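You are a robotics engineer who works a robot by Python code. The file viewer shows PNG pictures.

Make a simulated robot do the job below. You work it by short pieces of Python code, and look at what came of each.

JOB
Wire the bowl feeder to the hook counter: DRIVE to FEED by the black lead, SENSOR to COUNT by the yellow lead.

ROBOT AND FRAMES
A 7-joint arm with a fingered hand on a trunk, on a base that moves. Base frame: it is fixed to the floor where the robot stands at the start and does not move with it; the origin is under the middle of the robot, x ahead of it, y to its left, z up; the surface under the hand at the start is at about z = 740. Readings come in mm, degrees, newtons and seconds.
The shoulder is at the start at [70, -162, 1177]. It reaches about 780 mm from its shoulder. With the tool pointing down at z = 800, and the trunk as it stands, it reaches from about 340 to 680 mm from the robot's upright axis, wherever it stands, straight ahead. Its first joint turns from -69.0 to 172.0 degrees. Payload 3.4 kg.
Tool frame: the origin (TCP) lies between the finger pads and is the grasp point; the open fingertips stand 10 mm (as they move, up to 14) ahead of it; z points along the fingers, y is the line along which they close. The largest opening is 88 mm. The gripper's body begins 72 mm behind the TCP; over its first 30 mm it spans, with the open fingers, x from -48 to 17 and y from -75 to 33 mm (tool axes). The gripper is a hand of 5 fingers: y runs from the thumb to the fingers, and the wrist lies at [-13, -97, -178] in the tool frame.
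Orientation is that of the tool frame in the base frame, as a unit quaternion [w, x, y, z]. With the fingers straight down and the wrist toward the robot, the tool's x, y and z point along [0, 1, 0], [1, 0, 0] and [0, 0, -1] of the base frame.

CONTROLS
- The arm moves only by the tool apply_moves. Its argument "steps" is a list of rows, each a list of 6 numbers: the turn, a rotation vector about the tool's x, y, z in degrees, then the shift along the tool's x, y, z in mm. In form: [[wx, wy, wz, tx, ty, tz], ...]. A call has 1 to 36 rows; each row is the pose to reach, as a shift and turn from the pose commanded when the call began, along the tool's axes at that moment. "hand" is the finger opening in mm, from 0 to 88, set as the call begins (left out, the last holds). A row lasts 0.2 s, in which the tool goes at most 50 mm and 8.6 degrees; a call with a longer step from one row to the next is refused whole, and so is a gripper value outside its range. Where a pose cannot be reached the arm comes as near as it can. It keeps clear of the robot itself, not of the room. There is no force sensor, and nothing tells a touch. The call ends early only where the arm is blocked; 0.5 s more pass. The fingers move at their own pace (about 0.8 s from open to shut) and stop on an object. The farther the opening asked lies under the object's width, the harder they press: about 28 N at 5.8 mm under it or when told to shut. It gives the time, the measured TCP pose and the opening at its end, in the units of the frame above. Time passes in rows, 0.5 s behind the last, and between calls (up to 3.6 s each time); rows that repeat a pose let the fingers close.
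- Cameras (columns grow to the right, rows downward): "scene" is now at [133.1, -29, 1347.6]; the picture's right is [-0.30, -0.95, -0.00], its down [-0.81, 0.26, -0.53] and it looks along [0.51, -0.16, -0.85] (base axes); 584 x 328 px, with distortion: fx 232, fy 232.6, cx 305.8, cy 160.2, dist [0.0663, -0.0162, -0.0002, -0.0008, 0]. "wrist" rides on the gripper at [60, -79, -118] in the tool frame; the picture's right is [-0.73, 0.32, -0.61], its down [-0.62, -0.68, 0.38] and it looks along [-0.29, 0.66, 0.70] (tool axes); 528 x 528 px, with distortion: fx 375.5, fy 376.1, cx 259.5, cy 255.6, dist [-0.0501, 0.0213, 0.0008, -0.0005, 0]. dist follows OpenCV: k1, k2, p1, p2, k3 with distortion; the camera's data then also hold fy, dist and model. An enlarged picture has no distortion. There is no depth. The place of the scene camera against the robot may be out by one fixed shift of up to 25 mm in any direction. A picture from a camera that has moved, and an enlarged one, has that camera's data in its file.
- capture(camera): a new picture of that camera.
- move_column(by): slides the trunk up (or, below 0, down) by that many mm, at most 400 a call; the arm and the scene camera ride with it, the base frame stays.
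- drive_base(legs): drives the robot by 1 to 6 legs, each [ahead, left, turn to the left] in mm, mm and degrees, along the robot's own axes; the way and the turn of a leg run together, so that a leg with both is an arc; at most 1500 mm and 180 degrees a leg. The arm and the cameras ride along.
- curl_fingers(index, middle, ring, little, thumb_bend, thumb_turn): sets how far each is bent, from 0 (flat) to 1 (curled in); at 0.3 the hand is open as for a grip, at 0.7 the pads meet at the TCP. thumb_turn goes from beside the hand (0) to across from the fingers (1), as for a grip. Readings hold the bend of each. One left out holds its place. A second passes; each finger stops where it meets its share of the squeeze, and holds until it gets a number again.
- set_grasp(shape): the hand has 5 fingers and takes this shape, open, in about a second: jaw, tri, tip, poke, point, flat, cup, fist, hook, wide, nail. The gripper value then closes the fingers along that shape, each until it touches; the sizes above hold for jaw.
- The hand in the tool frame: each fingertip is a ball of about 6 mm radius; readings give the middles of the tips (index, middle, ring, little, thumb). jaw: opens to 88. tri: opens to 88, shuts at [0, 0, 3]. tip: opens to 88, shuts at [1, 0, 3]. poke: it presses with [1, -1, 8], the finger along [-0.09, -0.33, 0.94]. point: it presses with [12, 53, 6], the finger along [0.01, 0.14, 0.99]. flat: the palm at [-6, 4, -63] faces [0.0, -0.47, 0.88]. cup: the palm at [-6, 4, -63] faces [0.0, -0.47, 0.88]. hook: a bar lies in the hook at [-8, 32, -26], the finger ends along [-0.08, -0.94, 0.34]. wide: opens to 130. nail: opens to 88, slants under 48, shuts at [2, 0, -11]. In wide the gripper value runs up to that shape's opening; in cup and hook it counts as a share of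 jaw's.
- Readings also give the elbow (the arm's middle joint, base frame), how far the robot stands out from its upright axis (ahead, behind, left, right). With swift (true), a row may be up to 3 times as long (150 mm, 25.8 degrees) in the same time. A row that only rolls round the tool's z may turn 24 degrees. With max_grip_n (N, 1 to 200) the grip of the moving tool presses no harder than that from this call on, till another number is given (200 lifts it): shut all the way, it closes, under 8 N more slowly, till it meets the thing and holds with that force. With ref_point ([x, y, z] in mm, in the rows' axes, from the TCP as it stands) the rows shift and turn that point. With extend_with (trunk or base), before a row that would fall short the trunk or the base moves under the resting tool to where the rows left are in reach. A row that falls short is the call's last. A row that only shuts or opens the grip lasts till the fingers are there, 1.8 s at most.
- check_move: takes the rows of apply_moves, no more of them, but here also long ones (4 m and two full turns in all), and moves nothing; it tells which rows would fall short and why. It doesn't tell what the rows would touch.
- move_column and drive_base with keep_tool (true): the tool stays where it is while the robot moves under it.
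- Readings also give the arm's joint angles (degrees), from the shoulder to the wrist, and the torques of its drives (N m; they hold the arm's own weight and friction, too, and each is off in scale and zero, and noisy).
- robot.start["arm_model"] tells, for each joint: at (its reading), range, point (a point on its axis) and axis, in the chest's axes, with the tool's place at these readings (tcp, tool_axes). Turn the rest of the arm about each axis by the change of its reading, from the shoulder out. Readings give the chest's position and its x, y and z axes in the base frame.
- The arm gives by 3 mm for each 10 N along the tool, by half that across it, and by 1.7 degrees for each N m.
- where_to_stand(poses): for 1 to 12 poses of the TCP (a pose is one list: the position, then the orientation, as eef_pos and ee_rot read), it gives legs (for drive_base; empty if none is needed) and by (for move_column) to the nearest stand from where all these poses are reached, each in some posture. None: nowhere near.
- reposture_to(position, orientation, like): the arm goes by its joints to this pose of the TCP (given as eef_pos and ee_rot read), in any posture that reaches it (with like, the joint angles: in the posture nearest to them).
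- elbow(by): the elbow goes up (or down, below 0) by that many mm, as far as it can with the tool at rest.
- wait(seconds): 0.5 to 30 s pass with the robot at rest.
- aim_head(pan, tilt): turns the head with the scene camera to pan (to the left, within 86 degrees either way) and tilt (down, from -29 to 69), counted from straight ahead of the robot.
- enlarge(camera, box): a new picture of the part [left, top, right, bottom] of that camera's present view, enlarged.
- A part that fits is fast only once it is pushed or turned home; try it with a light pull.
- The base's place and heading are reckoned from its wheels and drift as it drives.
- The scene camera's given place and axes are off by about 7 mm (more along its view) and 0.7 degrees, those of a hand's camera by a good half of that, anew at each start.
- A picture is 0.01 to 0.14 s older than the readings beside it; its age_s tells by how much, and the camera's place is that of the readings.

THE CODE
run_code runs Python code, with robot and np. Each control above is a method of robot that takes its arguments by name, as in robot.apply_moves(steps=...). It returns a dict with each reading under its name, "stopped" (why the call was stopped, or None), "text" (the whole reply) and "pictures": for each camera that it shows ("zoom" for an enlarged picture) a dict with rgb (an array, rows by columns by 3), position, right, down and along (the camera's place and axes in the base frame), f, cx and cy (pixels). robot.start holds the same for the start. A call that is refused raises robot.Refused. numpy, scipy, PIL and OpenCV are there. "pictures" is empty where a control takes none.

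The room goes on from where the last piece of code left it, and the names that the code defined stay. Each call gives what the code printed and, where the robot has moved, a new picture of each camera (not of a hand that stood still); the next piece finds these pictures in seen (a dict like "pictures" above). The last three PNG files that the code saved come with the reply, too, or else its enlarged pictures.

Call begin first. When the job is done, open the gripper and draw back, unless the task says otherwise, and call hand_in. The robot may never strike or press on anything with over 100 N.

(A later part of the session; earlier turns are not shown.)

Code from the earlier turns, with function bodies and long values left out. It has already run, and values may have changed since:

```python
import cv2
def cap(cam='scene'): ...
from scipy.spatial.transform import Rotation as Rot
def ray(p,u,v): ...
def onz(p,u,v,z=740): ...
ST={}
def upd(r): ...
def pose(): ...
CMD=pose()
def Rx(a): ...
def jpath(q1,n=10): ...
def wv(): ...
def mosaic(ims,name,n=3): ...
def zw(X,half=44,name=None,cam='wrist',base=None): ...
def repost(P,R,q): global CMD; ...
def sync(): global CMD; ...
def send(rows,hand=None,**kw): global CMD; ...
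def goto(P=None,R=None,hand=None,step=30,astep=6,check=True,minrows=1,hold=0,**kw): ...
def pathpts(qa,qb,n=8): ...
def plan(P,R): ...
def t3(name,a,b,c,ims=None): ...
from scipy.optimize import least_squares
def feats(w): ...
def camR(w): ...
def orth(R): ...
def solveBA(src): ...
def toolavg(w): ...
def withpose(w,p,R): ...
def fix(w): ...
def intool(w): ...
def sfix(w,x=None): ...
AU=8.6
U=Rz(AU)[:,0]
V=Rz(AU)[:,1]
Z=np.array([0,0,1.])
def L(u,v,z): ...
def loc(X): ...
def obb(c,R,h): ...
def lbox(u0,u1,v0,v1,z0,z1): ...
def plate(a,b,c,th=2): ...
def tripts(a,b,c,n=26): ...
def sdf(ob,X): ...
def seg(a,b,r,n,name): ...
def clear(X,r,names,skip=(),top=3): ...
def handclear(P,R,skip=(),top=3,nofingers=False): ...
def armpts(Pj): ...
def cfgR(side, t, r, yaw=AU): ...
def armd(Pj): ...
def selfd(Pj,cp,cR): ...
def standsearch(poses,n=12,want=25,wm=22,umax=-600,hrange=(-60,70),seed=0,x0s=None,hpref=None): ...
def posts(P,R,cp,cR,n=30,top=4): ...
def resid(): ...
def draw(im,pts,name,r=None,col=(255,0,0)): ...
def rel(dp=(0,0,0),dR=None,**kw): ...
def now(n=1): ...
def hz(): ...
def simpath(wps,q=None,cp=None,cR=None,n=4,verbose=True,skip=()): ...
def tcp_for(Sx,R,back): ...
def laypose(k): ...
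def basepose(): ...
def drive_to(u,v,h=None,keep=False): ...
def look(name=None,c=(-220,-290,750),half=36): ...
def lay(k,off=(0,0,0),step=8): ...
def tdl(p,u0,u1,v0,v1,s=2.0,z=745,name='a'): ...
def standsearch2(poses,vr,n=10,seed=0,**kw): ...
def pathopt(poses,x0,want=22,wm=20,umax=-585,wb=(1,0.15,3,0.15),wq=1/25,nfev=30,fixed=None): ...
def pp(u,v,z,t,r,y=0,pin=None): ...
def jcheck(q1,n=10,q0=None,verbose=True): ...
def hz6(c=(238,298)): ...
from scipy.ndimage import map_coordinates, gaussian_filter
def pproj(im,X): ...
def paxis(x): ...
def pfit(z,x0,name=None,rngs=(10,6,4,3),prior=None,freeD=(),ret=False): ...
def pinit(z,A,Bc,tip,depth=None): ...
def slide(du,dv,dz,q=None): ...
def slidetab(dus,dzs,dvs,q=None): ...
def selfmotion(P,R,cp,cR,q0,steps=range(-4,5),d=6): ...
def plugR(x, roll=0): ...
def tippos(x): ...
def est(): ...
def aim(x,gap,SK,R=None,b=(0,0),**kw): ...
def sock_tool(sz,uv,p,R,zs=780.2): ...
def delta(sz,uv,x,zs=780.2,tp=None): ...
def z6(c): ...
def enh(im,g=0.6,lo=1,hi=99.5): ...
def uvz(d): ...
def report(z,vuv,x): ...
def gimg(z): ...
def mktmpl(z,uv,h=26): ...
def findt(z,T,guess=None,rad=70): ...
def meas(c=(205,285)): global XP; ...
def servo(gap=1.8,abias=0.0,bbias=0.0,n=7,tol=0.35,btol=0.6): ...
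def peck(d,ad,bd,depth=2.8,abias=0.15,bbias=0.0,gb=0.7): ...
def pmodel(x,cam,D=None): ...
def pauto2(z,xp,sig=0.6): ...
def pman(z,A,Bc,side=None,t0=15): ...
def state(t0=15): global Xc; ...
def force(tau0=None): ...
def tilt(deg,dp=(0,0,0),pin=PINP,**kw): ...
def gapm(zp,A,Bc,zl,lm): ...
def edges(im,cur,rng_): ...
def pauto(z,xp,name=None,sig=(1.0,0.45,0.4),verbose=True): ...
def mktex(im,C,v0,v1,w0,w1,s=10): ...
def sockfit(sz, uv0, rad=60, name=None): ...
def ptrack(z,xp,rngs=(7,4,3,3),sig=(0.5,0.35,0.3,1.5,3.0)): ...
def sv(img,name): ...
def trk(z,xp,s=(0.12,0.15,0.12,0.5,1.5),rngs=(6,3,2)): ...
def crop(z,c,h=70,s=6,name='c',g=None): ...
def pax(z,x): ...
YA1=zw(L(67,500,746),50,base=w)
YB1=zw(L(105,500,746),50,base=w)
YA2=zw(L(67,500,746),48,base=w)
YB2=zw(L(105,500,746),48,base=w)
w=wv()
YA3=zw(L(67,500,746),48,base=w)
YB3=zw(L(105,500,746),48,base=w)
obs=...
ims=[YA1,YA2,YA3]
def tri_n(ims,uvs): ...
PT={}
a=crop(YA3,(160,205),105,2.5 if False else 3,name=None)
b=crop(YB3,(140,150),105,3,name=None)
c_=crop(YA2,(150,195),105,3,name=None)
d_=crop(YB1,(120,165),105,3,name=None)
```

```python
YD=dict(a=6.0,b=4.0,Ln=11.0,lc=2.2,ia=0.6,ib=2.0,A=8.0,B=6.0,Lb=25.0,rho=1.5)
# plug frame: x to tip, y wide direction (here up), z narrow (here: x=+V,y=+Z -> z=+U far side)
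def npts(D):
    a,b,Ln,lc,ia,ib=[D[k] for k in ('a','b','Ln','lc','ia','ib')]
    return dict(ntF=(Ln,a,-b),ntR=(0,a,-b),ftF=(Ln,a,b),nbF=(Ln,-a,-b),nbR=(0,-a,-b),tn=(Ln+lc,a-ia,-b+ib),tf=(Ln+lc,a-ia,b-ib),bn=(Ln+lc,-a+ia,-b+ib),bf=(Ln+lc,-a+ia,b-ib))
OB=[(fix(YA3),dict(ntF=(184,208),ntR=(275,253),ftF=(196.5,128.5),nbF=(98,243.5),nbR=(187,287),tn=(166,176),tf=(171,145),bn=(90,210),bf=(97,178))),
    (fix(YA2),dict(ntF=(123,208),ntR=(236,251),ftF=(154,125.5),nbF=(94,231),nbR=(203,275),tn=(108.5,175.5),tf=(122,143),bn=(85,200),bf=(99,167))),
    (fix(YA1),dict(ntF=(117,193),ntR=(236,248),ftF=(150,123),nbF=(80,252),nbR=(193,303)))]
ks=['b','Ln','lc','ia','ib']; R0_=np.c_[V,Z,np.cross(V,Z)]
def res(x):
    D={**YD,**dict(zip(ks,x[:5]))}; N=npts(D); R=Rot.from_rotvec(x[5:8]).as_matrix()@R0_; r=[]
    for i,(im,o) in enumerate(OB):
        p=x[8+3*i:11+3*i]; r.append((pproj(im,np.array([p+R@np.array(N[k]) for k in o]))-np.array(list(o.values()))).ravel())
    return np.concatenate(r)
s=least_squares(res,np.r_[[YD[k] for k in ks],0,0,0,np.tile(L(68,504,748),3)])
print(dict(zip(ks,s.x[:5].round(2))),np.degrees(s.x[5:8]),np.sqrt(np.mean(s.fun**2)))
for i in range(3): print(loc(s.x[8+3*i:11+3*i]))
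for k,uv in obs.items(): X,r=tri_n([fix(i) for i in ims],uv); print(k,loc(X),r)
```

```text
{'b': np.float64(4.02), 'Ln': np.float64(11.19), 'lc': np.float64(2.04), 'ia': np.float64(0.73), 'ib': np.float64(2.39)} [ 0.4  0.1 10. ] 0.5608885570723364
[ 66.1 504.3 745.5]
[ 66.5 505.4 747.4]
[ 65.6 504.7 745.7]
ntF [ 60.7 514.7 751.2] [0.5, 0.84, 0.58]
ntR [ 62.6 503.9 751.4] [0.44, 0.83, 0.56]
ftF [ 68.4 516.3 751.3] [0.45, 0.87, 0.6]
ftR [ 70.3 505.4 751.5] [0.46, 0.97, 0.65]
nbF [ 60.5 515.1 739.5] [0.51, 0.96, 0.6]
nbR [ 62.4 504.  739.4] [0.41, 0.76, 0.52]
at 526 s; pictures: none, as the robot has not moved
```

```python
YD.update(b=4.02,Ln=11.19,lc=2.04,ia=0.73,ib=2.39,A=8.0,B=6.0,Lb=24.0,rho=1.5)
def raybox(c,X,lo,hi):
    d=X-c; d=np.where(np.abs(d)<1e-9,1e-9,d); t1=(lo-c)/d; t2=(hi-c)/d
    tn=np.minimum(t1,t2).max(1); tf=np.maximum(t1,t2).min(1); return tn,tf
def ysel(c,D,xmin=-99,xmax=99,nose=True):
    # choose sample points (plug frame); c camera in the plug frame. returns list of (kind,corner signs,axis,s)
    A,B,Lb,rho,a,b,Ln,lc=[D[k] for k in ('A','B','Lb','rho','a','b','Ln','lc')]
    out=[]; cen=np.array([-Lb/2,0,0]); h=np.array([Lb/2-rho,A-rho,B-rho]); cr=c-cen
    for ax in range(3):
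        i,j=[k for k in range(3) if k!=ax]
        for si in (1,-1):
            for sj in (1,-1):
                fi=si*cr[i]>h[i]+rho; fj=sj*cr[j]>h[j]+rho
                if fi!=fj:
                    for s in np.linspace(-0.9,0.9,int(h[ax]*1.2)+2):
                        sg=np.zeros(3); sg[i]=si; sg[j]=sj; sg[ax]=s; out.append(('b',sg,ax))
    if nose:
        Vx=nverts(D)
        for (i,j),(f1,f2) in NE.items():
            v1,v2=[np.dot(fnorm(Vx,NF[f]),c-Vx[NF[f][0]])>0 for f in (f1,f2)]
            if v1!=v2:
                n=max(int(np.linalg.norm(Vx[i]-Vx[j])*1.0),2)
                for s in np.linspace(0.2,0.85,n): out.append(('n',(i,j),s))
    X,T=ypts(out,c,D); keep=[]
    tn,tf=raybox(c,X,np.array([-Lb-0.3,-A-0.3,-B-0.3]),np.array([0.4,A+0.3,B+0.3])); hitb=tn<tf
    tn,tf=raybox(c,X,np.array([-0.3,-a-0.4,-b-0.4]),np.array([Ln+lc,a+0.4,b+0.4])); hitn=(tn<tf)&(tn<1)
    tn,tf=raybox(c,X,np.array([-Lb-12,-4.8,-4.8]),np.array([-Lb+0.3,4.8,4.8])); hitc=tn<tf
    for k,o in enumerate(out):
        if not(xmin<=X[k,0]<=xmax): continue
        if o[0]=='b' and (hitn[k] or hitc[k]): continue
        if o[0]=='n' and hitb[k]: continue
        keep.append(o)
    return keep
def nverts(D):
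    a,b,Ln,lc,ia,ib=[D[k] for k in ('a','b','Ln','lc','ia','ib')]
    return np.array([(x,sy*aa,sz*bb) for x,aa,bb in ((0,a,b),(Ln,a,b),(Ln+lc,a-ia,b-ib)) for sy,sz in ((1,1),(-1,1),(-1,-1),(1,-1))])
NF=[(4*r+k,4*r+(k+1)%4,4*r+4+(k+1)%4,4*r+4+k) for r in (0,1) for k in range(4)]+[(8,9,10,11)]
NE={}
for fi,f in enumerate(NF):
    for k in range(4): NE.setdefault(tuple(sorted((f[k],f[(k+1)%4]))),[]).append(fi)
NE={k:v for k,v in NE.items() if len(v)==2}
def fnorm(Vx,f):
    n=np.cross(Vx[f[1]]-Vx[f[0]],Vx[f[3]]-Vx[f[0]]); return n*np.sign(n@(Vx[list(f)].mean(0)-np.array([6,0,0])))
def ypts(sel,c,D):
    A,B,Lb,rho=[D[k] for k in ('A','B','Lb','rho')]; cen=np.array([-Lb/2,0,0]); h=np.array([Lb/2-rho,A-rho,B-rho]); Vx=nverts(D)
    ib=[k for k,o in enumerate(sel) if o[0]=='b']; inn=[k for k,o in enumerate(sel) if o[0]=='n']
    X=np.zeros((len(sel),3)); T=X.copy()
    if ib:
        sg=np.array([sel[k][1] for k in ib]); t=np.eye(3)[[sel[k][2] for k in ib]]; P=cen+sg*h
        n=np.cross(t,P-c); n/=np.linalg.norm(n,axis=1)[:,None]; n*=np.sign((n*(sg*h*(1-t))).sum(1))[:,None]
        X[ib]=P+rho*n; T[ib]=t
    if inn:
        i=np.array([sel[k][1] for k in inn]); s=np.array([sel[k][2] for k in inn])[:,None]; d=Vx[i[:,1]]-Vx[i[:,0]]
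        X[inn]=Vx[i[:,0]]+s*d; T[inn]=d/np.linalg.norm(d,axis=1)[:,None]
    return X,T
def yedges(im,p,R,D,rg,**kw):
    c=R.T@(im['position']-p); sel=ysel(c,D,**kw); X,T=ypts(sel,c,D)
    uv=pproj(im,p+X@R.T); t=pproj(im,p+(X+0.1*T)@R.T)-uv; t/=np.linalg.norm(t,axis=1)[:,None]; n=np.c_[-t[:,1],t[:,0]]
    isb=np.array([o[0]=='b' for o in sel]); cc=np.where(isb[:,None],pproj(im,p+R@np.array([-D['Lb']/2,0,0])),pproj(im,p+R@np.array([6,0,0.])))
    n*=np.sign(((uv-cc)*n).sum(1))[:,None]
    if '_g' not in im:
        f=im['rgb'].astype(float); im['_g']=gaussian_filter(np.log(f.mean(2)+10),0.9); im['_y']=gaussian_filter(((f[...,0]+f[...,1])/2-f[...,2]),0.9)
    s=np.arange(-rg,rg+0.01,0.25); q=uv[:,None,None,:]+t[:,None,None,:]*np.array([-3,0,3])[None,:,None,None]+n[:,None,None,:]*s[None,None,:,None]
    smp=lambda g: map_coordinates(g,[q[...,1],q[...,0]],order=1,mode='nearest').mean(1)
    gy=np.maximum(-np.gradient(smp(im['_y']),axis=1),0)*4/8; gg=np.abs(np.gradient(smp(im['_g']),axis=1))*4/0.04
    gr=np.where(isb[:,None],gy,gg)*np.exp(-0.5*(s/(rg*0.9))**2); i=gr.argmax(1)
    H,W=im['rgb'].shape[:2]; inside=(uv[:,0]>3)&(uv[:,0]<W-3)&(uv[:,1]>3)&(uv[:,1]<H-3)
    return sel,uv+s[i][:,None]*n,n,np.minimum(gr[np.arange(len(i)),i],1)*inside
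def ydraw(im,p,R,D,Pm=None,Wt=None):
    img=np.ascontiguousarray(enh(im['rgb'],0.7)); Vx=nverts(D); uv=pproj(im,p+Vx@R.T)
    c=R.T@(im['position']-p)
    for (i,j),fs in NE.items():
        if any(np.dot(fnorm(Vx,NF[f]),c-Vx[NF[f][0]])>0 for f in fs): cv2.line(img,tuple((uv[i]*8).astype(int).tolist()),tuple((uv[j]*8).astype(int).tolist()),(255,0,0),1,cv2.LINE_AA,3)
    X,_=ypts(ysel(c,D,nose=False),c,D)
    for q in pproj(im,p+X@R.T): cv2.circle(img,tuple((q*8).astype(int).tolist()),16,(255,0,0),1,cv2.LINE_AA,3)
    if Pm is not None:
        for q,w_ in zip(Pm,Wt):
            if w_>0.3: cv2.circle(img,tuple((q*8).astype(int).tolist()),9,(0,255,0),-1,cv2.LINE_AA,3)
    return img
def yfit(im,p,R,rngs=(14,7,3,3),prior=None,D=None,**kw):
    D=D or YD; p=np.array(p,float)
    for rg in rngs:
        sel,Pm,Nm,Wt=yedges(im,p,R,D,rg,**kw); sc=max(rg/3,1.0)
        def res(x):
            p1=p+x[:3]; R1=R@Rot.from_rotvec(x[3:]/20).as_matrix(); X,_=ypts(sel,R1.T@(im['position']-p1),D)
            r=((pproj(im,p1+X@R1.T)-Pm)*Nm).sum(1)*Wt/sc
            return np.r_[np.sign(r)*np.sqrt(2*np.log1p(r*r/2)),prior(p1,R1) if prior else [],x*0.02]
        s=least_squares(res,np.zeros(6)); p=p+s.x[:3]; R=R@Rot.from_rotvec(s.x[3:]/20).as_matrix()
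    n=len(Wt); score=float(np.mean(Wt*np.exp(-s.fun[:n]**2/2)))
    return p,R,score,ydraw(im,p,R,D,Pm,Wt)
RA=Rot.from_rotvec(np.radians([0.4,0.1,10])).as_matrix()@R0_
ims_=[fix(YA1),fix(YA2),fix(YA3)]; ps_=[L(65.6,504.7,745.7),L(66.5,505.4,747.4),L(66.1,504.3,745.5)]
mosaic([ydraw(i,p,RA,YD) for i,p in zip(ims_,ps_)],'m',3)
```

```text
at 526 s; pictures: m.png
```

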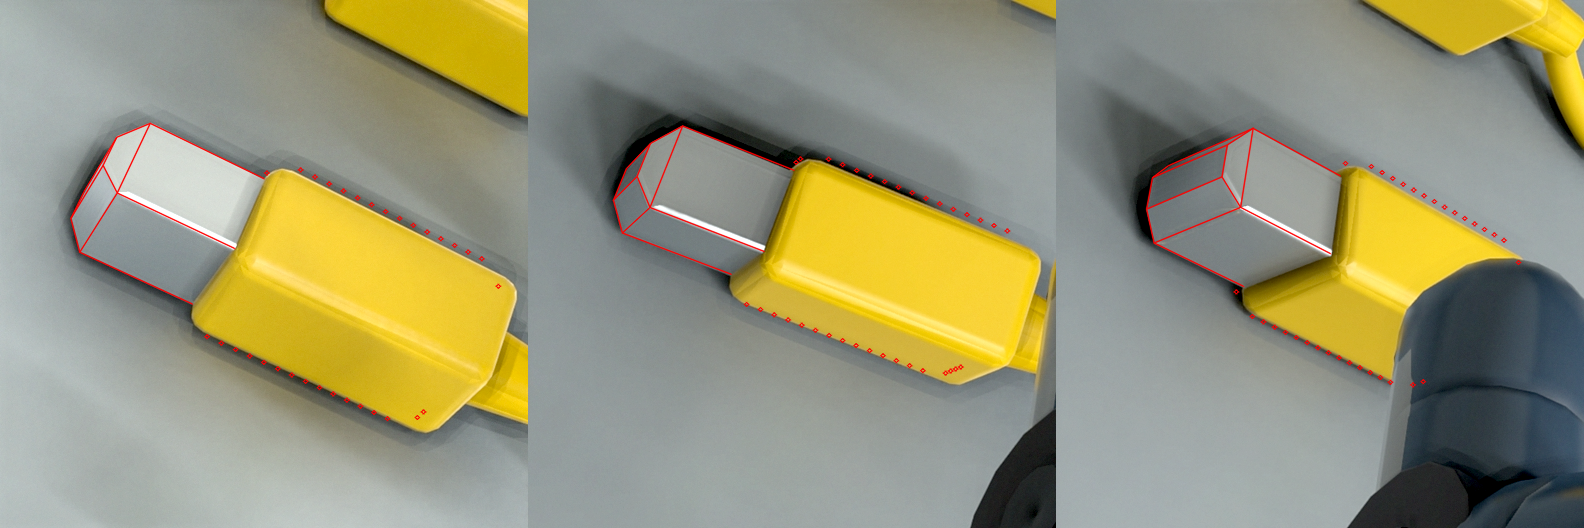

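```python
YD.update(A=7.6,B=5.6,Lb=25.5,rho=1.5)
imsB=[fix(YB1),fix(YB2),fix(YB3)]
F_,_=tri_n(imsB,[(91,139),(87,152),(155,146)]); R_,_=tri_n(imsB,[(193,191),(189,196),(236,197)]); ex=F_-R_; ex[2]=0; ex/=np.linalg.norm(ex)
RB=np.c_[ex,Z,np.cross(ex,Z)]; print(loc(F_),loc(R_),np.degrees(np.arctan2(ex@V,ex@U)))
pB=[]
for im,uv in zip(imsB,[(193,191),(189,196),(236,197)]): pB.append(onz(im,*uv,752.0)-RB@np.array([0,6,-4.02]))
allv=[[im,p,RA] for im,p in zip(ims_,ps_)]+[[im,p,RB] for im,p in zip(imsB,pB)]
ks=['A','B','Lb','rho','b','Ln','lc']
for rg in (12,6,3,3):
    E=[yedges(im,p,R,YD,rg) for im,p,R in allv]; sc=max(rg/3,1)
    def res(x):
        D={**YD,**dict(zip(ks,x[:7]))}; r=[]
        for i,((im,p,R),(sel,Pm,Nm,Wt)) in enumerate(zip(allv,E)):
            p1=p+x[13+3*i:16+3*i]; R1=R@Rot.from_rotvec(x[7+3*(i//3):10+3*(i//3)]/20).as_matrix(); X,_=ypts(sel,R1.T@(im['position']-p1),D)
            r.append(((pproj(im,p1+X@R1.T)-Pm)*Nm).sum(1)*Wt/sc)
        r=np.concatenate(r); return np.r_[np.sign(r)*np.sqrt(2*np.log1p(r*r/2)),(x[3]-1.5)*3,(x[4]-4.02)*30,(x[5]-11.19)*10,(x[6]-2.04)*10]
    s=least_squares(res,np.r_[[YD[k] for k in ks],np.zeros(24)]); YD.update(dict(zip(ks,map(float,s.x[:7]))))
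    for i,v_ in enumerate(allv): v_[1]=v_[1]+s.x[13+3*i:16+3*i]; v_[2]=v_[2]@Rot.from_rotvec(s.x[7+3*(i//3):10+3*(i//3)]/20).as_matrix()
print({k:round(v,2) for k,v in YD.items()},np.sqrt(np.mean(s.fun**2)))
for im,p,R in allv: print(loc(p),np.degrees(np.arctan2(R[:,0]@V,R[:,0]@U)).round(1),np.degrees(np.arcsin(R[2,[0,2]])))
mosaic([ydraw(im,p,R,YD,e[1],e[3]) for (im,p,R),e in zip(allv,E)],'m',3)
```

```text
[100.2 522.  751.1] [102.1 511.  751.4] 99.67390374546127
{'a': 6.0, 'b': 4.01, 'Ln': 11.21, 'lc': 2.05, 'ia': 0.73, 'ib': 2.39, 'A': 7.3, 'B': 5.98, 'Lb': 25.94, 'rho': 1.74} 0.19061131715357943
[ 64.8 504.6 746.9] 99.1 [-0.4 -0. ]
[ 66.3 505.4 747.5] 99.1 [-0.4 -0. ]
[ 65.3 504.7 746.4] 99.1 [-0.4 -0. ]
[104.4 511.5 746.6] 99.5 [-1.2  0.5]
[105.3 512.3 748.3] 99.5 [-1.2  0.5]
[105.1 511.5 746.1] 99.5 [-1.2  0.5]
at 526 s; pictures: m.png
```

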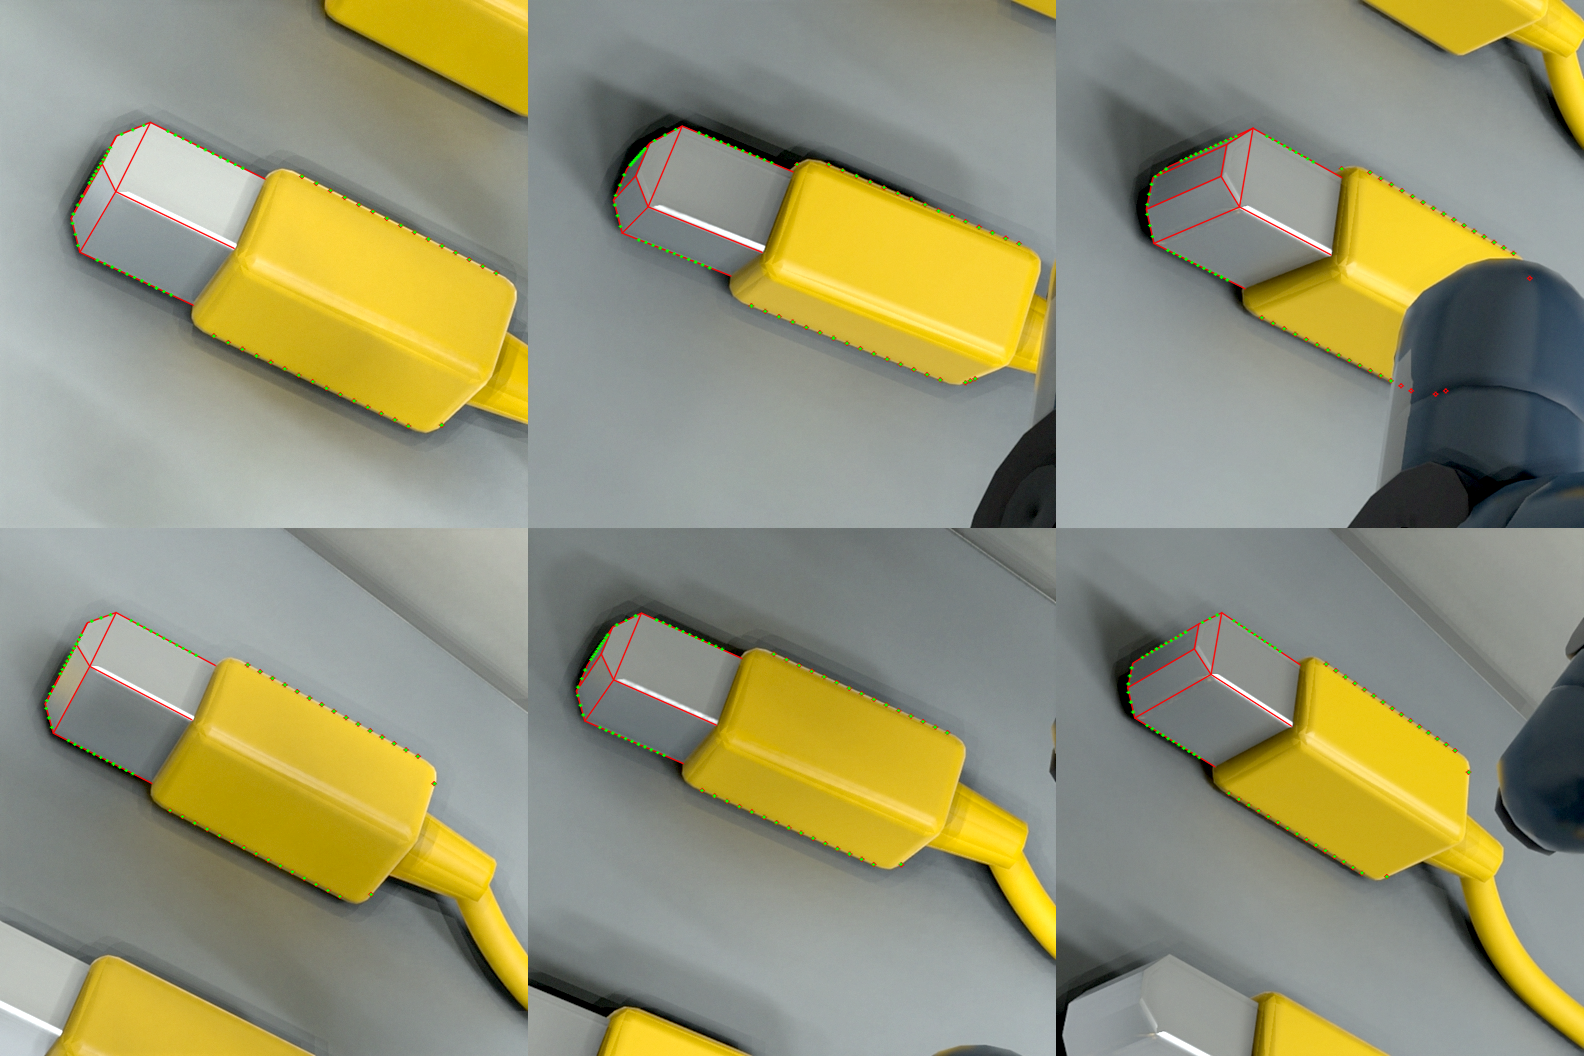

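```python
pA=np.mean([v_[1] for v_ in allv[:3]],0); RA=allv[0][2]; yawA=99.1
pBm=np.mean([v_[1] for v_ in allv[3:]],0); RB=allv[3][2]
send([[0]*6]*4,hand=44); print(ST['fingertips'],ST['bend'])
tips=np.array(ST['fingertips']); p,R=pose(); print([(R.T@(t-p)).round(1) for t in tips])
```

```text
[[0.8, 27.7, -10.7], [-6.8, -3.1, -39.7], [-20.9, -6.1, -47.1], [-31.3, -6.6, -52.5], [1.3, -28.6, -10.7]] [0.57, 0.93, 0.95, 0.96, 0.38, 1.0]
[array([-749.1, -671.6,  826. ]), array([-775.2, -685.2,  857.3]), array([-776.5, -700.4,  862.9]), array([-775.7, -711.5,  866.7]), array([-804.8, -674.9,  833.4])]
at 527 s; pictures: scene, wrist
```

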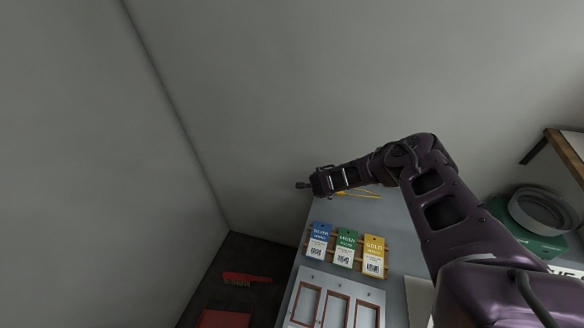

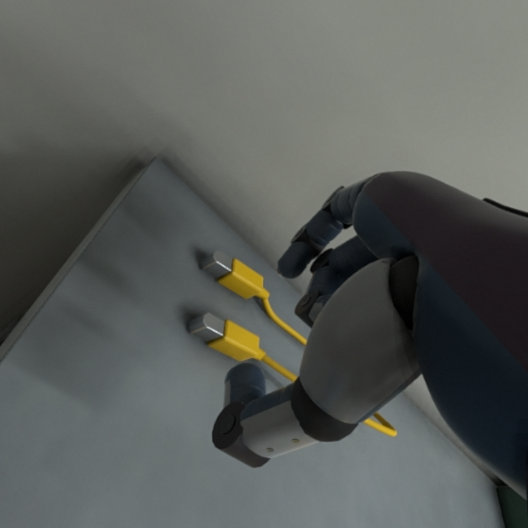

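```python
send([[0]*6]*4,hand=60); print(ST['fingertips'],ST['bend'])
IDX=np.array(ST['fingertips'][0])
Rt=cfgR(1,0,0,AU+yawA)
exA=RA[:,0]; far=Rt[:,1]; print(uvz(far*100))
cA=pA-9*exA
c0=cA+far*(6+6+2.0); c0[2]=775
P=c0-Rt@IDX; simpath([(P,Rt),(P-27*Z,Rt)])
goto(P,Rt,step=15,hold=1)
w=wv(); z=fix(zw(pA-8*exA,52,base=w)); p1,R1,sc,img=yfit(z,pA,RA); sv(img,'p'); print(loc(p1),sc)
```

```text
[[-0.2, 36.4, -3.7], [-6.8, -3.1, -39.7], [-20.9, -6.1, -47.1], [-31.3, -6.6, -52.5], [0.1, -37.5, -4.6]] [0.45, 0.93, 0.95, 0.96, 0.38, 1.0]
[98.7 15.8  0. ]
[508.5 897.8 771.3] e 0.0 mg 23 [  71.    53.3 -123.8   72.1   31.   -34.3  108.4] (34.3, 'table', 'thumb') self 158
[508.5 897.8 744.3] e 0.0 mg 23 [  66.3   49.8 -122.9   65.5   29.4  -31.1  110.9] (7.3, 'table', 'thumb') self 153
[ 65.2 503.8 747.4] 0.9861472044944949
at 530 s; pictures: scene, wrist, p.png
```

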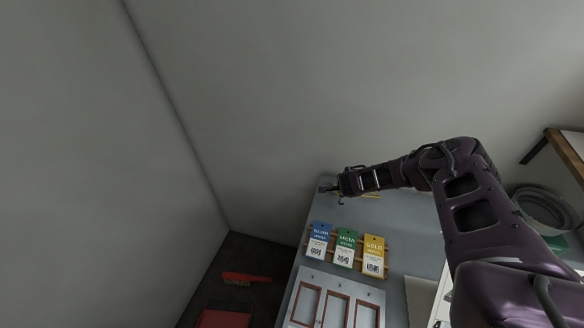

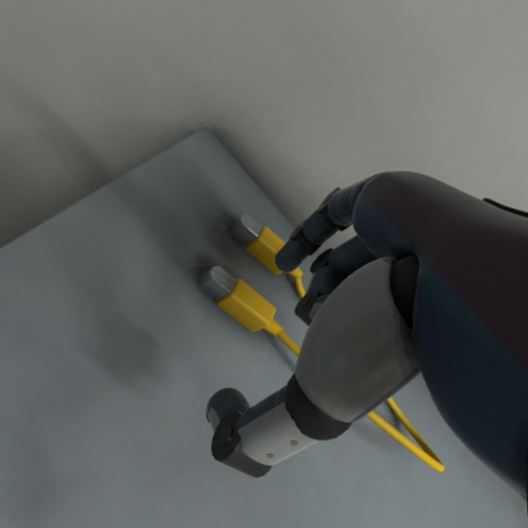

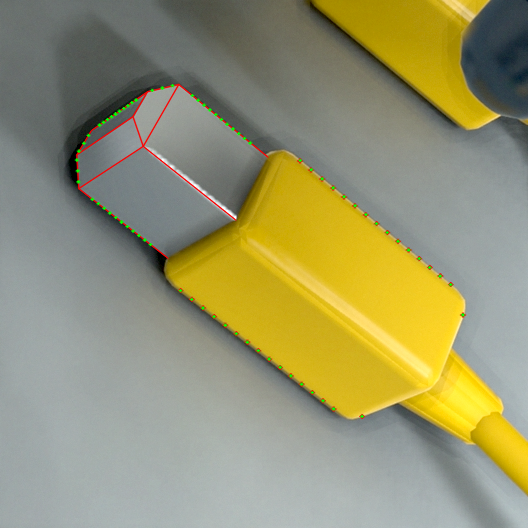

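```python
def tipover(pS,ex,push,TIP,Rt,zt=739.8,back=9,s0=9.5,s1=11.5,thmax=58,hw=6.0):
    # roll a plug over its lower edge on the side 'push' with the fingertip TIP (tool frame)
    piv=pS-back*ex+hw*push; piv[2]=zt; dn=2*hw+6
    pts=[piv-(dn+2.5)*push+s0*Z,piv-(dn+2.5)*push+s0*Z,piv-(dn+0.5)*push+s0*Z]
    for th in np.linspace(0,thmax,11):
        s=s0+(s1-s0)*th/thmax; c,sn=np.cos(np.radians(th)),np.sin(np.radians(th))
        pts.append(piv+dn*(-c*push+sn*Z)+s*(sn*push+c*Z))
    pts+=[pts[-1]+4*push+1*Z,pts[-1]+6*push+8*Z,pts[-1]+6*push+20*Z]
    return [q-Rt@TIP for q in pts]
def follow(pts,hand=None,**kw):
    p0,R0=CMD; return send([[0,0,0]+list(map(float,R0.T@(q-p0))) for q in pts],hand,**kw)
pts=tipover((p1+pA)/2,exA,-far,IDX,Rt)
goto(pts[0],Rt,step=8,hold=1); w=resid(); print(loc(pose()[0]+pose()[1]@IDX))
z=fix(zw(pA-8*exA,60,base=w)); p1,R1,sc,img=yfit(z,pA,RA); sv(img,'p'); print(loc(p1),sc)
p,R=toolavg(w); print('tip rel plug',R1.T@(p+R@IDX-p1))
```

```text
meas-cmd [-0.59, -0.32, -0.86] [-0.06, 0.09, 0.24] w 60.0
[ 80.4 498.6 747.8]
[ 65.5 505.  747.2] 0.958098793660814
tip rel plug [-9.6  1.  13.7]
at 531 s; pictures: scene, wrist, p.png
```

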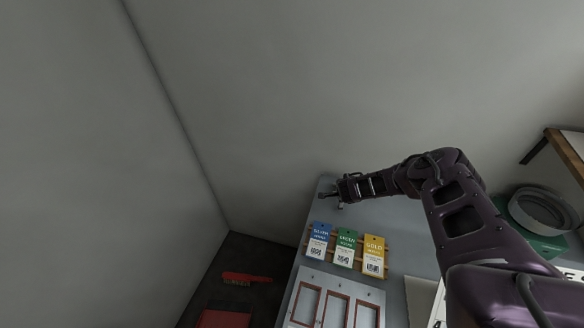

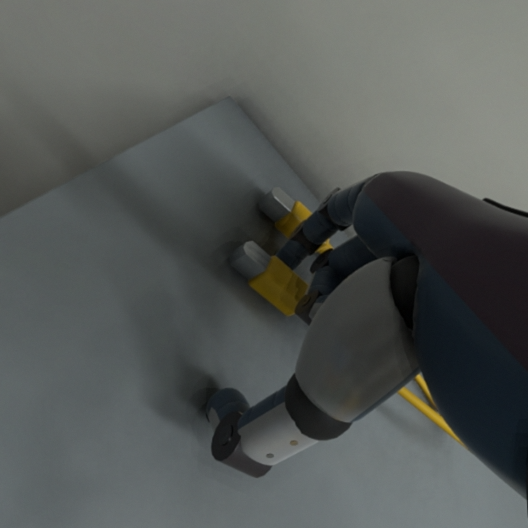

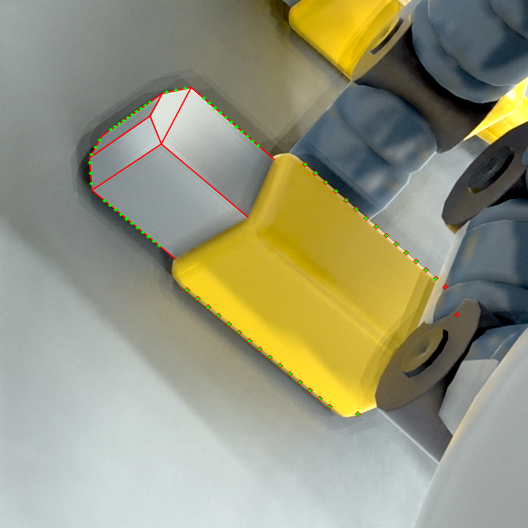

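```python
follow([q+0.6*Z+0.3*far for q in pts[1:]])
w=wv(); z=fix(zw(pA-8*exA-13*far,56,base=w)); sv(enh(z['rgb'],0.7),'s')
RAf=np.c_[exA,np.cross(Z,exA),Z]; RAf=orth(RAf)
g=pA-13.3*far; g[2]=745.8
p1,R1,sc,img=yfit(z,g,RAf,rngs=(30,14,7,3,3)); sv(img,'p'); print(loc(p1),sc,np.degrees(np.arctan2(R1[:,0]@V,R1[:,0]@U)),np.degrees(np.arcsin(R1[2,:2])))
```

```text
[ 52.9 503.9 747.5] 0.9872920466209714 102.4873872378715 [ 0.1 24.2]
at 535 s; pictures: scene, wrist, s.png, p.png
```

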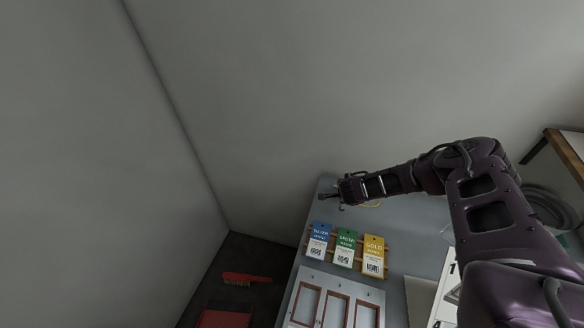

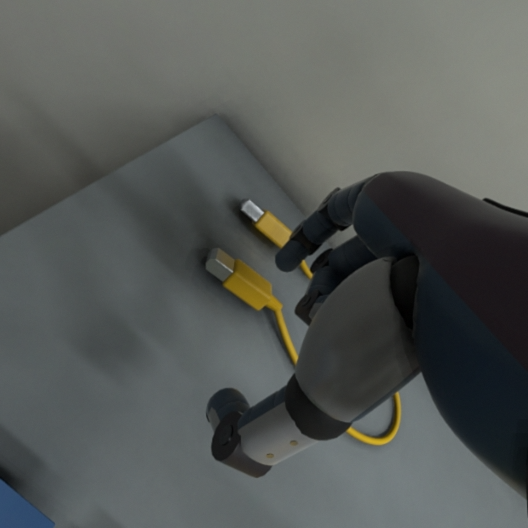

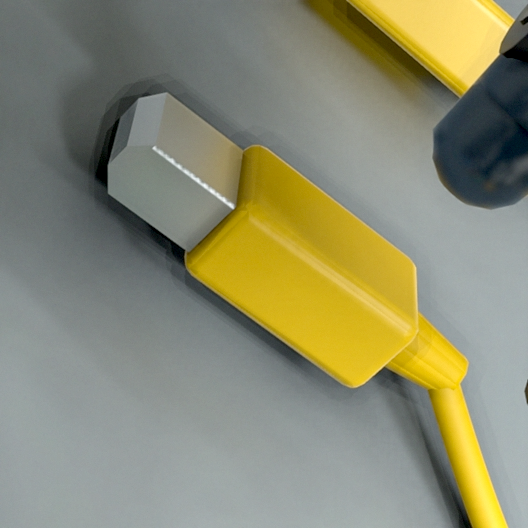

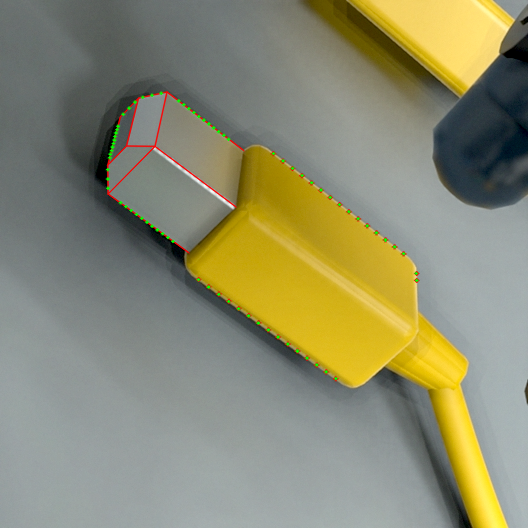

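```python
def yrep(p,R,sc=None): print('shoulder',loc(p),'yaw %.1f pitch %.1f wide-axis elev %.1f'%(np.degrees(np.arctan2(R[:,0]@V,R[:,0]@U)),np.degrees(np.arcsin(R[2,0])),np.degrees(np.arctan2(R[2,1],R[2,2]))),'' if sc is None else round(sc,2))
rel(25*Z+15*far-12*exA,step=10,hold=1); upd(robot.wait(seconds=2))
w=wv(); z=fix(zw(p1-8*exA,50,base=w)); pA2,RA2,sc,img=yfit(z,p1,R1,rngs=(30,14,7,3,3)); yrep(pA2,RA2,sc)
zb=fix(zw(pBm-8*exA,50,base=w)); best=None
for ro in range(-90,90,15):
    Rg=RB@Rx(ro); o=yfit(zb,pBm,Rg,rngs=(40,20,10,5,3))
    if best is None or o[2]>best[2]: best=o
pB2,RB2,sc,imgb=best; yrep(pB2,RB2,sc); mosaic([img,imgb],'m',2)
s=sfix(cap()); zw(L(70,450,745),40,cam='scene',base=s,name='s');
```

```text
shoulder [ 52.9 503.2 748.1] yaw 102.4 pitch -0.1 wide-axis elev 24.8 0.98
shoulder [ 99.  509.6 746.8] yaw 92.2 pitch -10.6 wide-axis elev 48.6 0.85
at 538 s; pictures: scene, wrist, m.png, s.png
```

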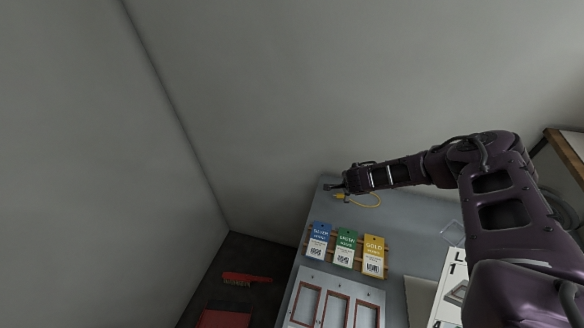

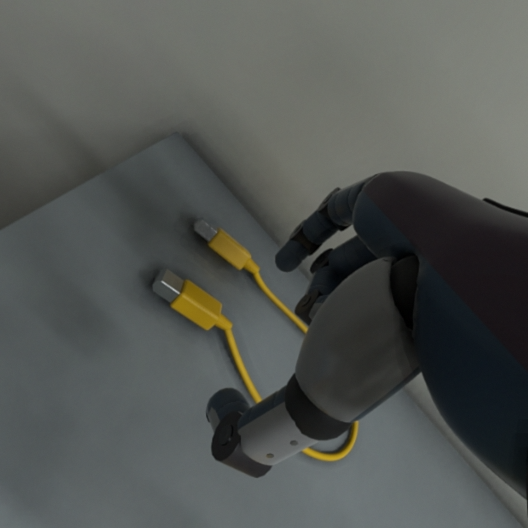

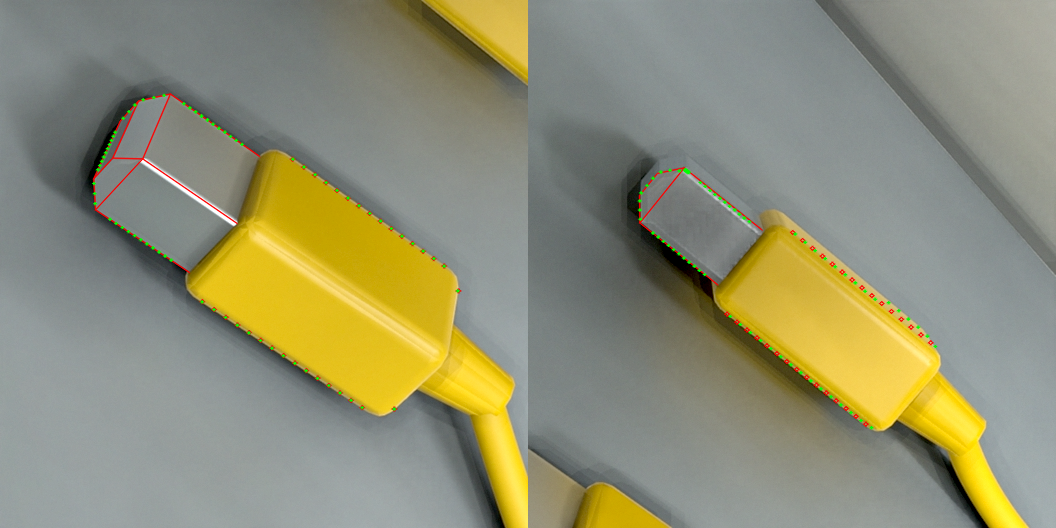

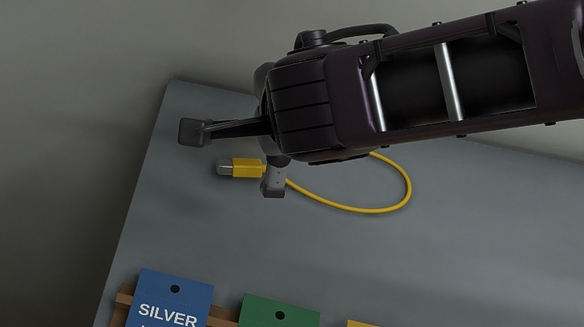

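```python
exA=RA2[:,0].copy(); exA[2]=0; exA/=np.linalg.norm(exA); near=np.cross(Z,exA)
Rt=cfgR(1,0,0,AU+102)
c=pA2-10*exA; c[2]=0
pts=[c+0.5*near+768*Z,c+0.5*near+763.5*Z,c+2*near+761*Z,c+4*near+759*Z,c+5*near+757*Z,c+5.5*near+756.3*Z,c+5.5*near+756.3*Z,c+5.5*near+756.3*Z]
goto(pts[0]-Rt@IDX,Rt,step=8,hold=1)
follow([q-Rt@IDX for q in pts[1:]]); w=resid()
z=fix(zw(pA2-4*exA,56,base=w)); p1,R1,sc,img=yfit(z,pA2+3*near-2*Z,RA2@Rx(-20),rngs=(30,14,7,3,3),xmin=-6); yrep(p1,R1,sc)
rel(20*Z,step=3,hold=3)
w=wv(); z=fix(zw(pA2-8*exA,56,base=w)); p2,R2,sc,img2=yfit(z,p1,R1,rngs=(30,14,7,3,3)); yrep(p2,R2,sc); mosaic([img,img2],'m',2)
```

```text
lag [0.6 1.3 2.9] 0.8 None
meas-cmd [0.72, 0.65, 2.49] [0.3, -0.67, -0.22] w 60.3
shoulder [ 49.9 504.1 746.7] yaw 102.9 pitch -1.1 wide-axis elev 1.5 0.99
shoulder [ 54.4 503.3 745.7] yaw 80.6 pitch -23.3 wide-axis elev -39.0 0.6
at 543 s; pictures: scene, wrist, m.png
```

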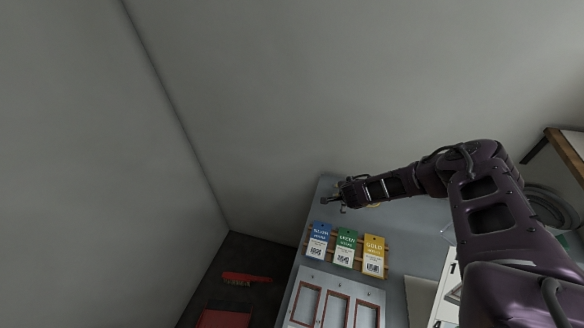

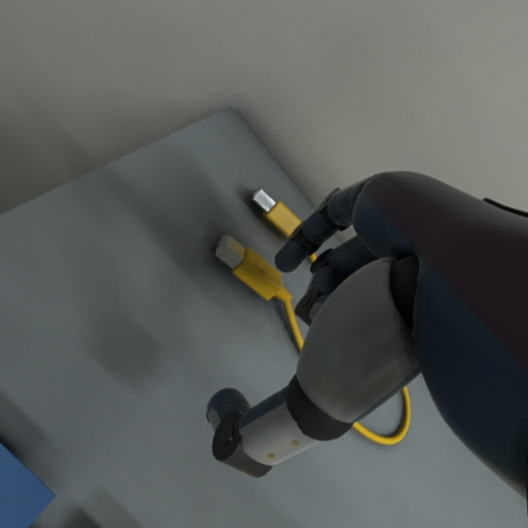

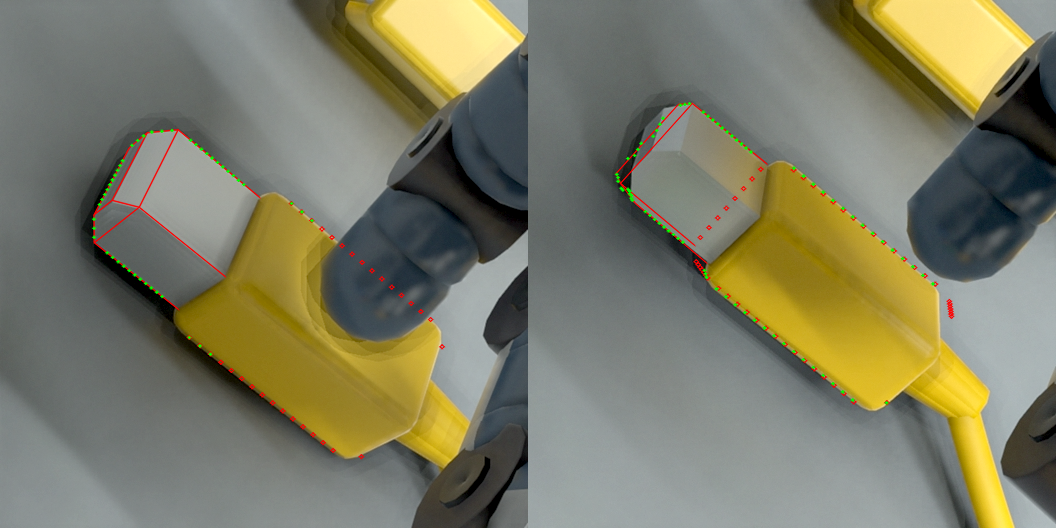

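```python
def yfind(z,p,R,rolls=(0,),rngs=(24,12,6,3,3),ref=None,**kw):
    best=None
    for ro in rolls:
        Rg=R@Rx(ro)
        pr=lambda p1,R1: np.r_[np.degrees(np.arcsin(R1[2,0]))/2.0,(p1[2]-747)/3]
        o=yfit(z,p,Rg,rngs=rngs,prior=pr if ref is None else ref,**kw)
        if best is None or o[2]>best[2]: best=o
    return best
p2,R2,sc,img=yfind(z,pA2,RA2,(0,-15)); yrep(p2,R2,sc)
c=p2-10*exA; c[2]=0
pts=[c+0.5*near+768*Z,c+0.5*near+763.5*Z,c+2*near+761*Z,c+4*near+759*Z,c+5*near+757.5*Z,c+5.5*near+757*Z,c+5.5*near+757*Z]
pts+=[c+(5.5+d_)*near+(757+min(d_*0.3,1.3))*Z for d_ in np.linspace(1.5,12,8)]+[c+17.5*near+758.3*Z]*2
goto(pts[0]-Rt@IDX,Rt,step=8,hold=1)
follow([q-Rt@IDX for q in pts[1:]]); w=resid()
z=fix(zw(pA2-4*exA+10*near,56,base=w)); p1,R1,sc,img=yfind(z,p2+10*near,RA2,(-25,-45,-65,-85),xmin=-6); yrep(p1,R1,sc); sv(img,'p')
```

```text
shoulder [ 52.5 503.4 748.2] yaw 102.6 pitch -0.0 wide-axis elev 24.0 0.99
meas-cmd [0.7, 0.18, 0.81] [0.12, -0.23, -0.08] w 60.2
shoulder [ 48.2 500.8 745.5] yaw 101.9 pitch -0.7 wide-axis elev -7.1 0.45
at 547 s; pictures: scene, wrist, p.png
```

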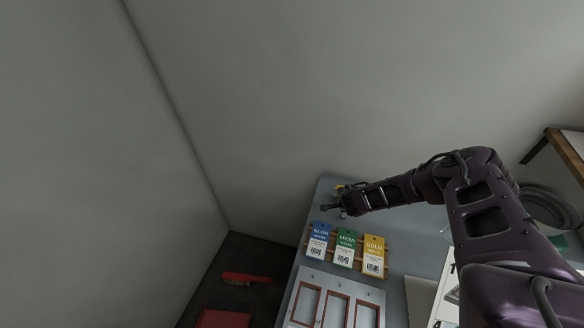

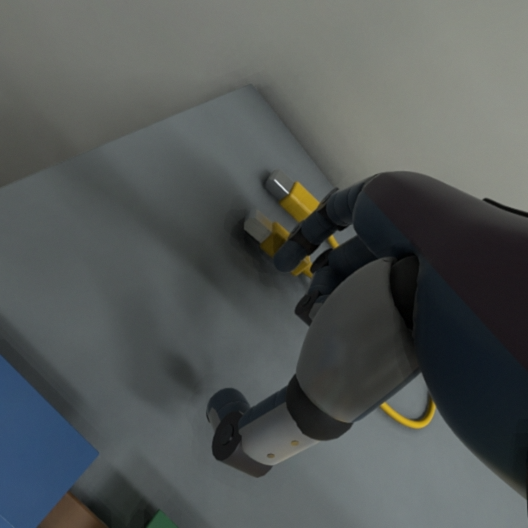

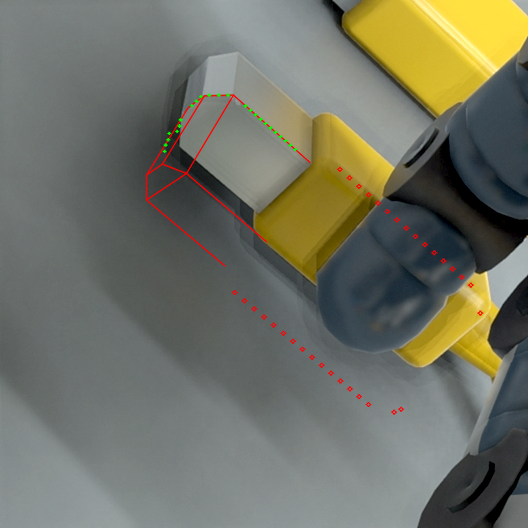

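```python
rel(25*Z+2*near,step=5); rel(20*Z-25*near-20*exA,step=10,hold=1)
w=wv(); z=fix(zw(p2-8*exA,50,base=w)); pA2,RA2,sc,img=yfind(z,p2,R2,(0,15,-15)); yrep(pA2,RA2,sc)
zb=fix(zw(pBm-8*exA,50,base=w)); best=None
for dp in (0,3,6):
    o=yfind(zb,pBm+dp*near,RB,(0,-20,-40,20))
    if best is None or o[2]>best[2]: best=o
pB2,RB2,sc,imgb=best; yrep(pB2,RB2,sc); mosaic([img,imgb],'m',2)
```

```text
shoulder [ 51.2 502.5 748.5] yaw 102.6 pitch -0.2 wide-axis elev 23.6 0.98
shoulder [ 96.6 511.6 743.8] yaw 107.4 pitch 1.8 wide-axis elev 53.5 0.35
at 550 s; pictures: scene, wrist, m.png
```

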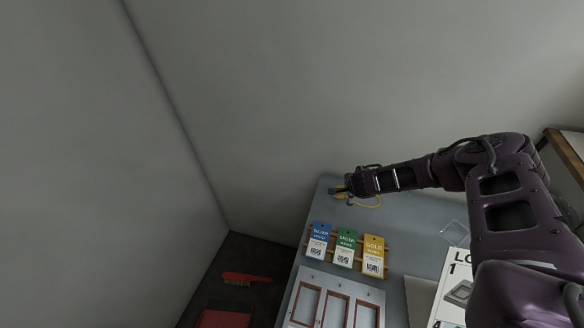

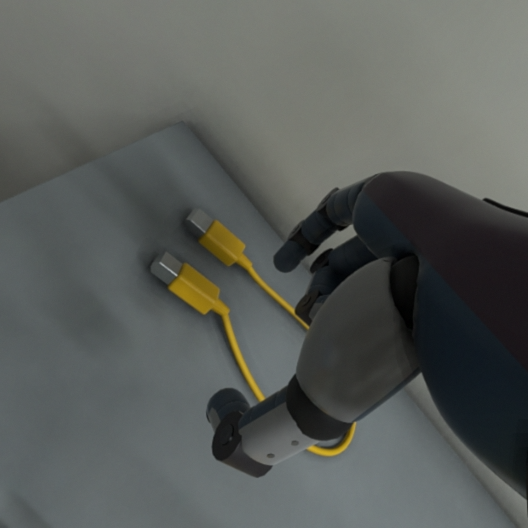

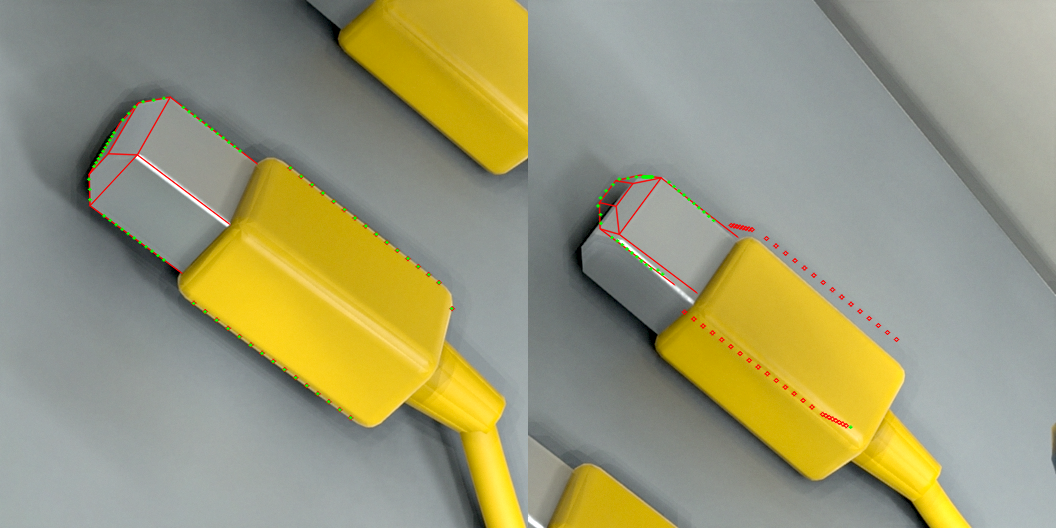

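```python
best=None
for dp in (9,12,15):
    o=yfind(zb,pBm+dp*near,RB,(-90,-80))
    if best is None or o[2]>best[2]: best=o
pB2,RB2,sc,imgb=best; yrep(pB2,RB2,sc); sv(imgb,'p')
send([[0]*6]*4,hand=48); IDX=np.array(ST['fingertips'][0]); print(ST['fingertips'])
c=pA2-11*exA; c[2]=0
st=c-near*17.0
goto(st+772*Z-Rt@IDX,Rt,step=10); goto(st+748*Z-Rt@IDX,Rt,step=6,hold=1)
w=resid(); sv(enh(zw(pA2-8*exA,70,base=w)['rgb'],0.7),'s')
```

```text
shoulder [ 91.3 509.8 745.7] yaw 100.3 pitch -1.1 wide-axis elev 1.7 0.99
[[0.2, 28.5, -11.2], [-6.4, -3.7, -39.1], [-20.7, -6.1, -45.9], [-29.2, -6.1, -52.2], [-0.4, -30.3, -11.2]]
lag [-0.4  0.6  3.2] 0.8 None
meas-cmd [0.57, 0.65, 2.51] [0.38, -0.67, -0.23] w 47.9
at 554 s; pictures: scene, wrist, p.png, s.png
```

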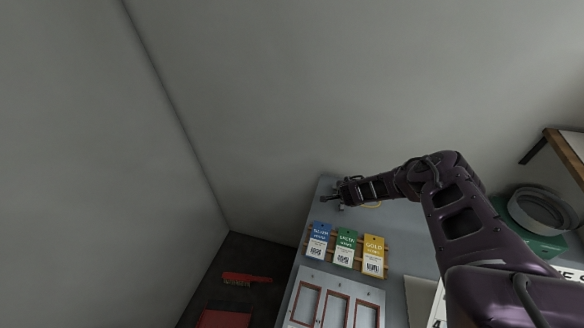

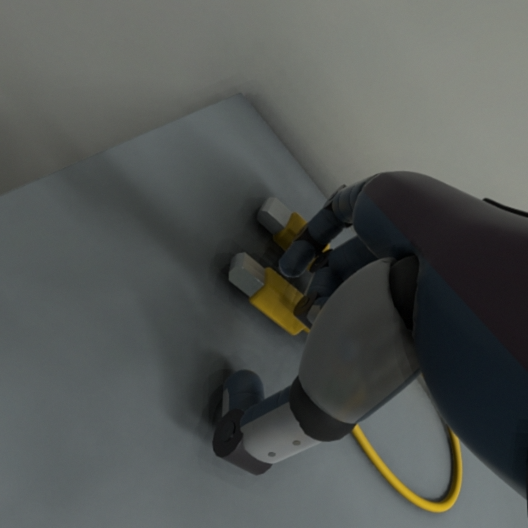

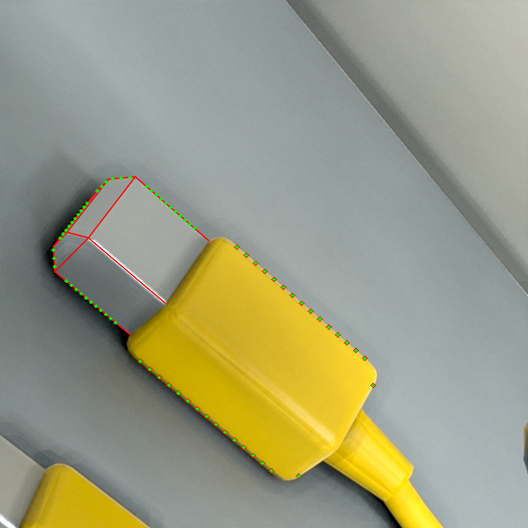

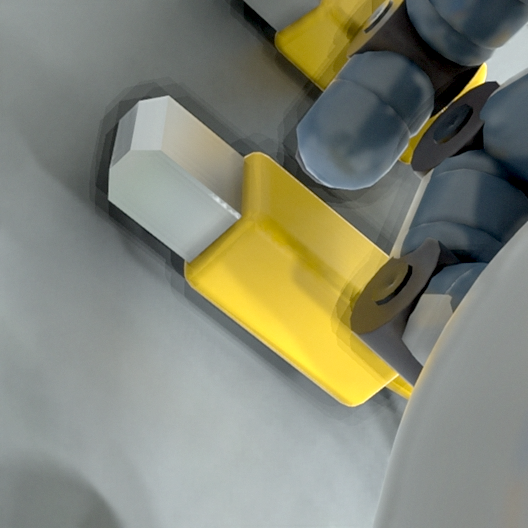

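```python
follow([CMD[0]+1.0*Z+d_*near for d_ in (1,3,5,7,10,13,16,19,22,25,28,30,30)]+[CMD[0]+27*near+1*Z,CMD[0]+26*near+10*Z,CMD[0]+26*near+25*Z])
goto(*pp(75,480,790,8,0,100),step=15,hold=1)
w=wv()
zb=fix(zw(pB2-8*exA,50,base=w)); pB2,RB2,sc,imgb=yfind(zb,pB2,RB2,(0,10,-10)); yrep(pB2,RB2,sc); sv(imgb,'p')
tdl(fix(w),-40,140,330,560,3.5,z=746,name='a');
```

```text
shoulder [ 90.8 509.8 745.1] yaw 99.9 pitch -0.7 wide-axis elev 6.6 0.96
at 559 s; pictures: scene, wrist, p.png, a.png
```

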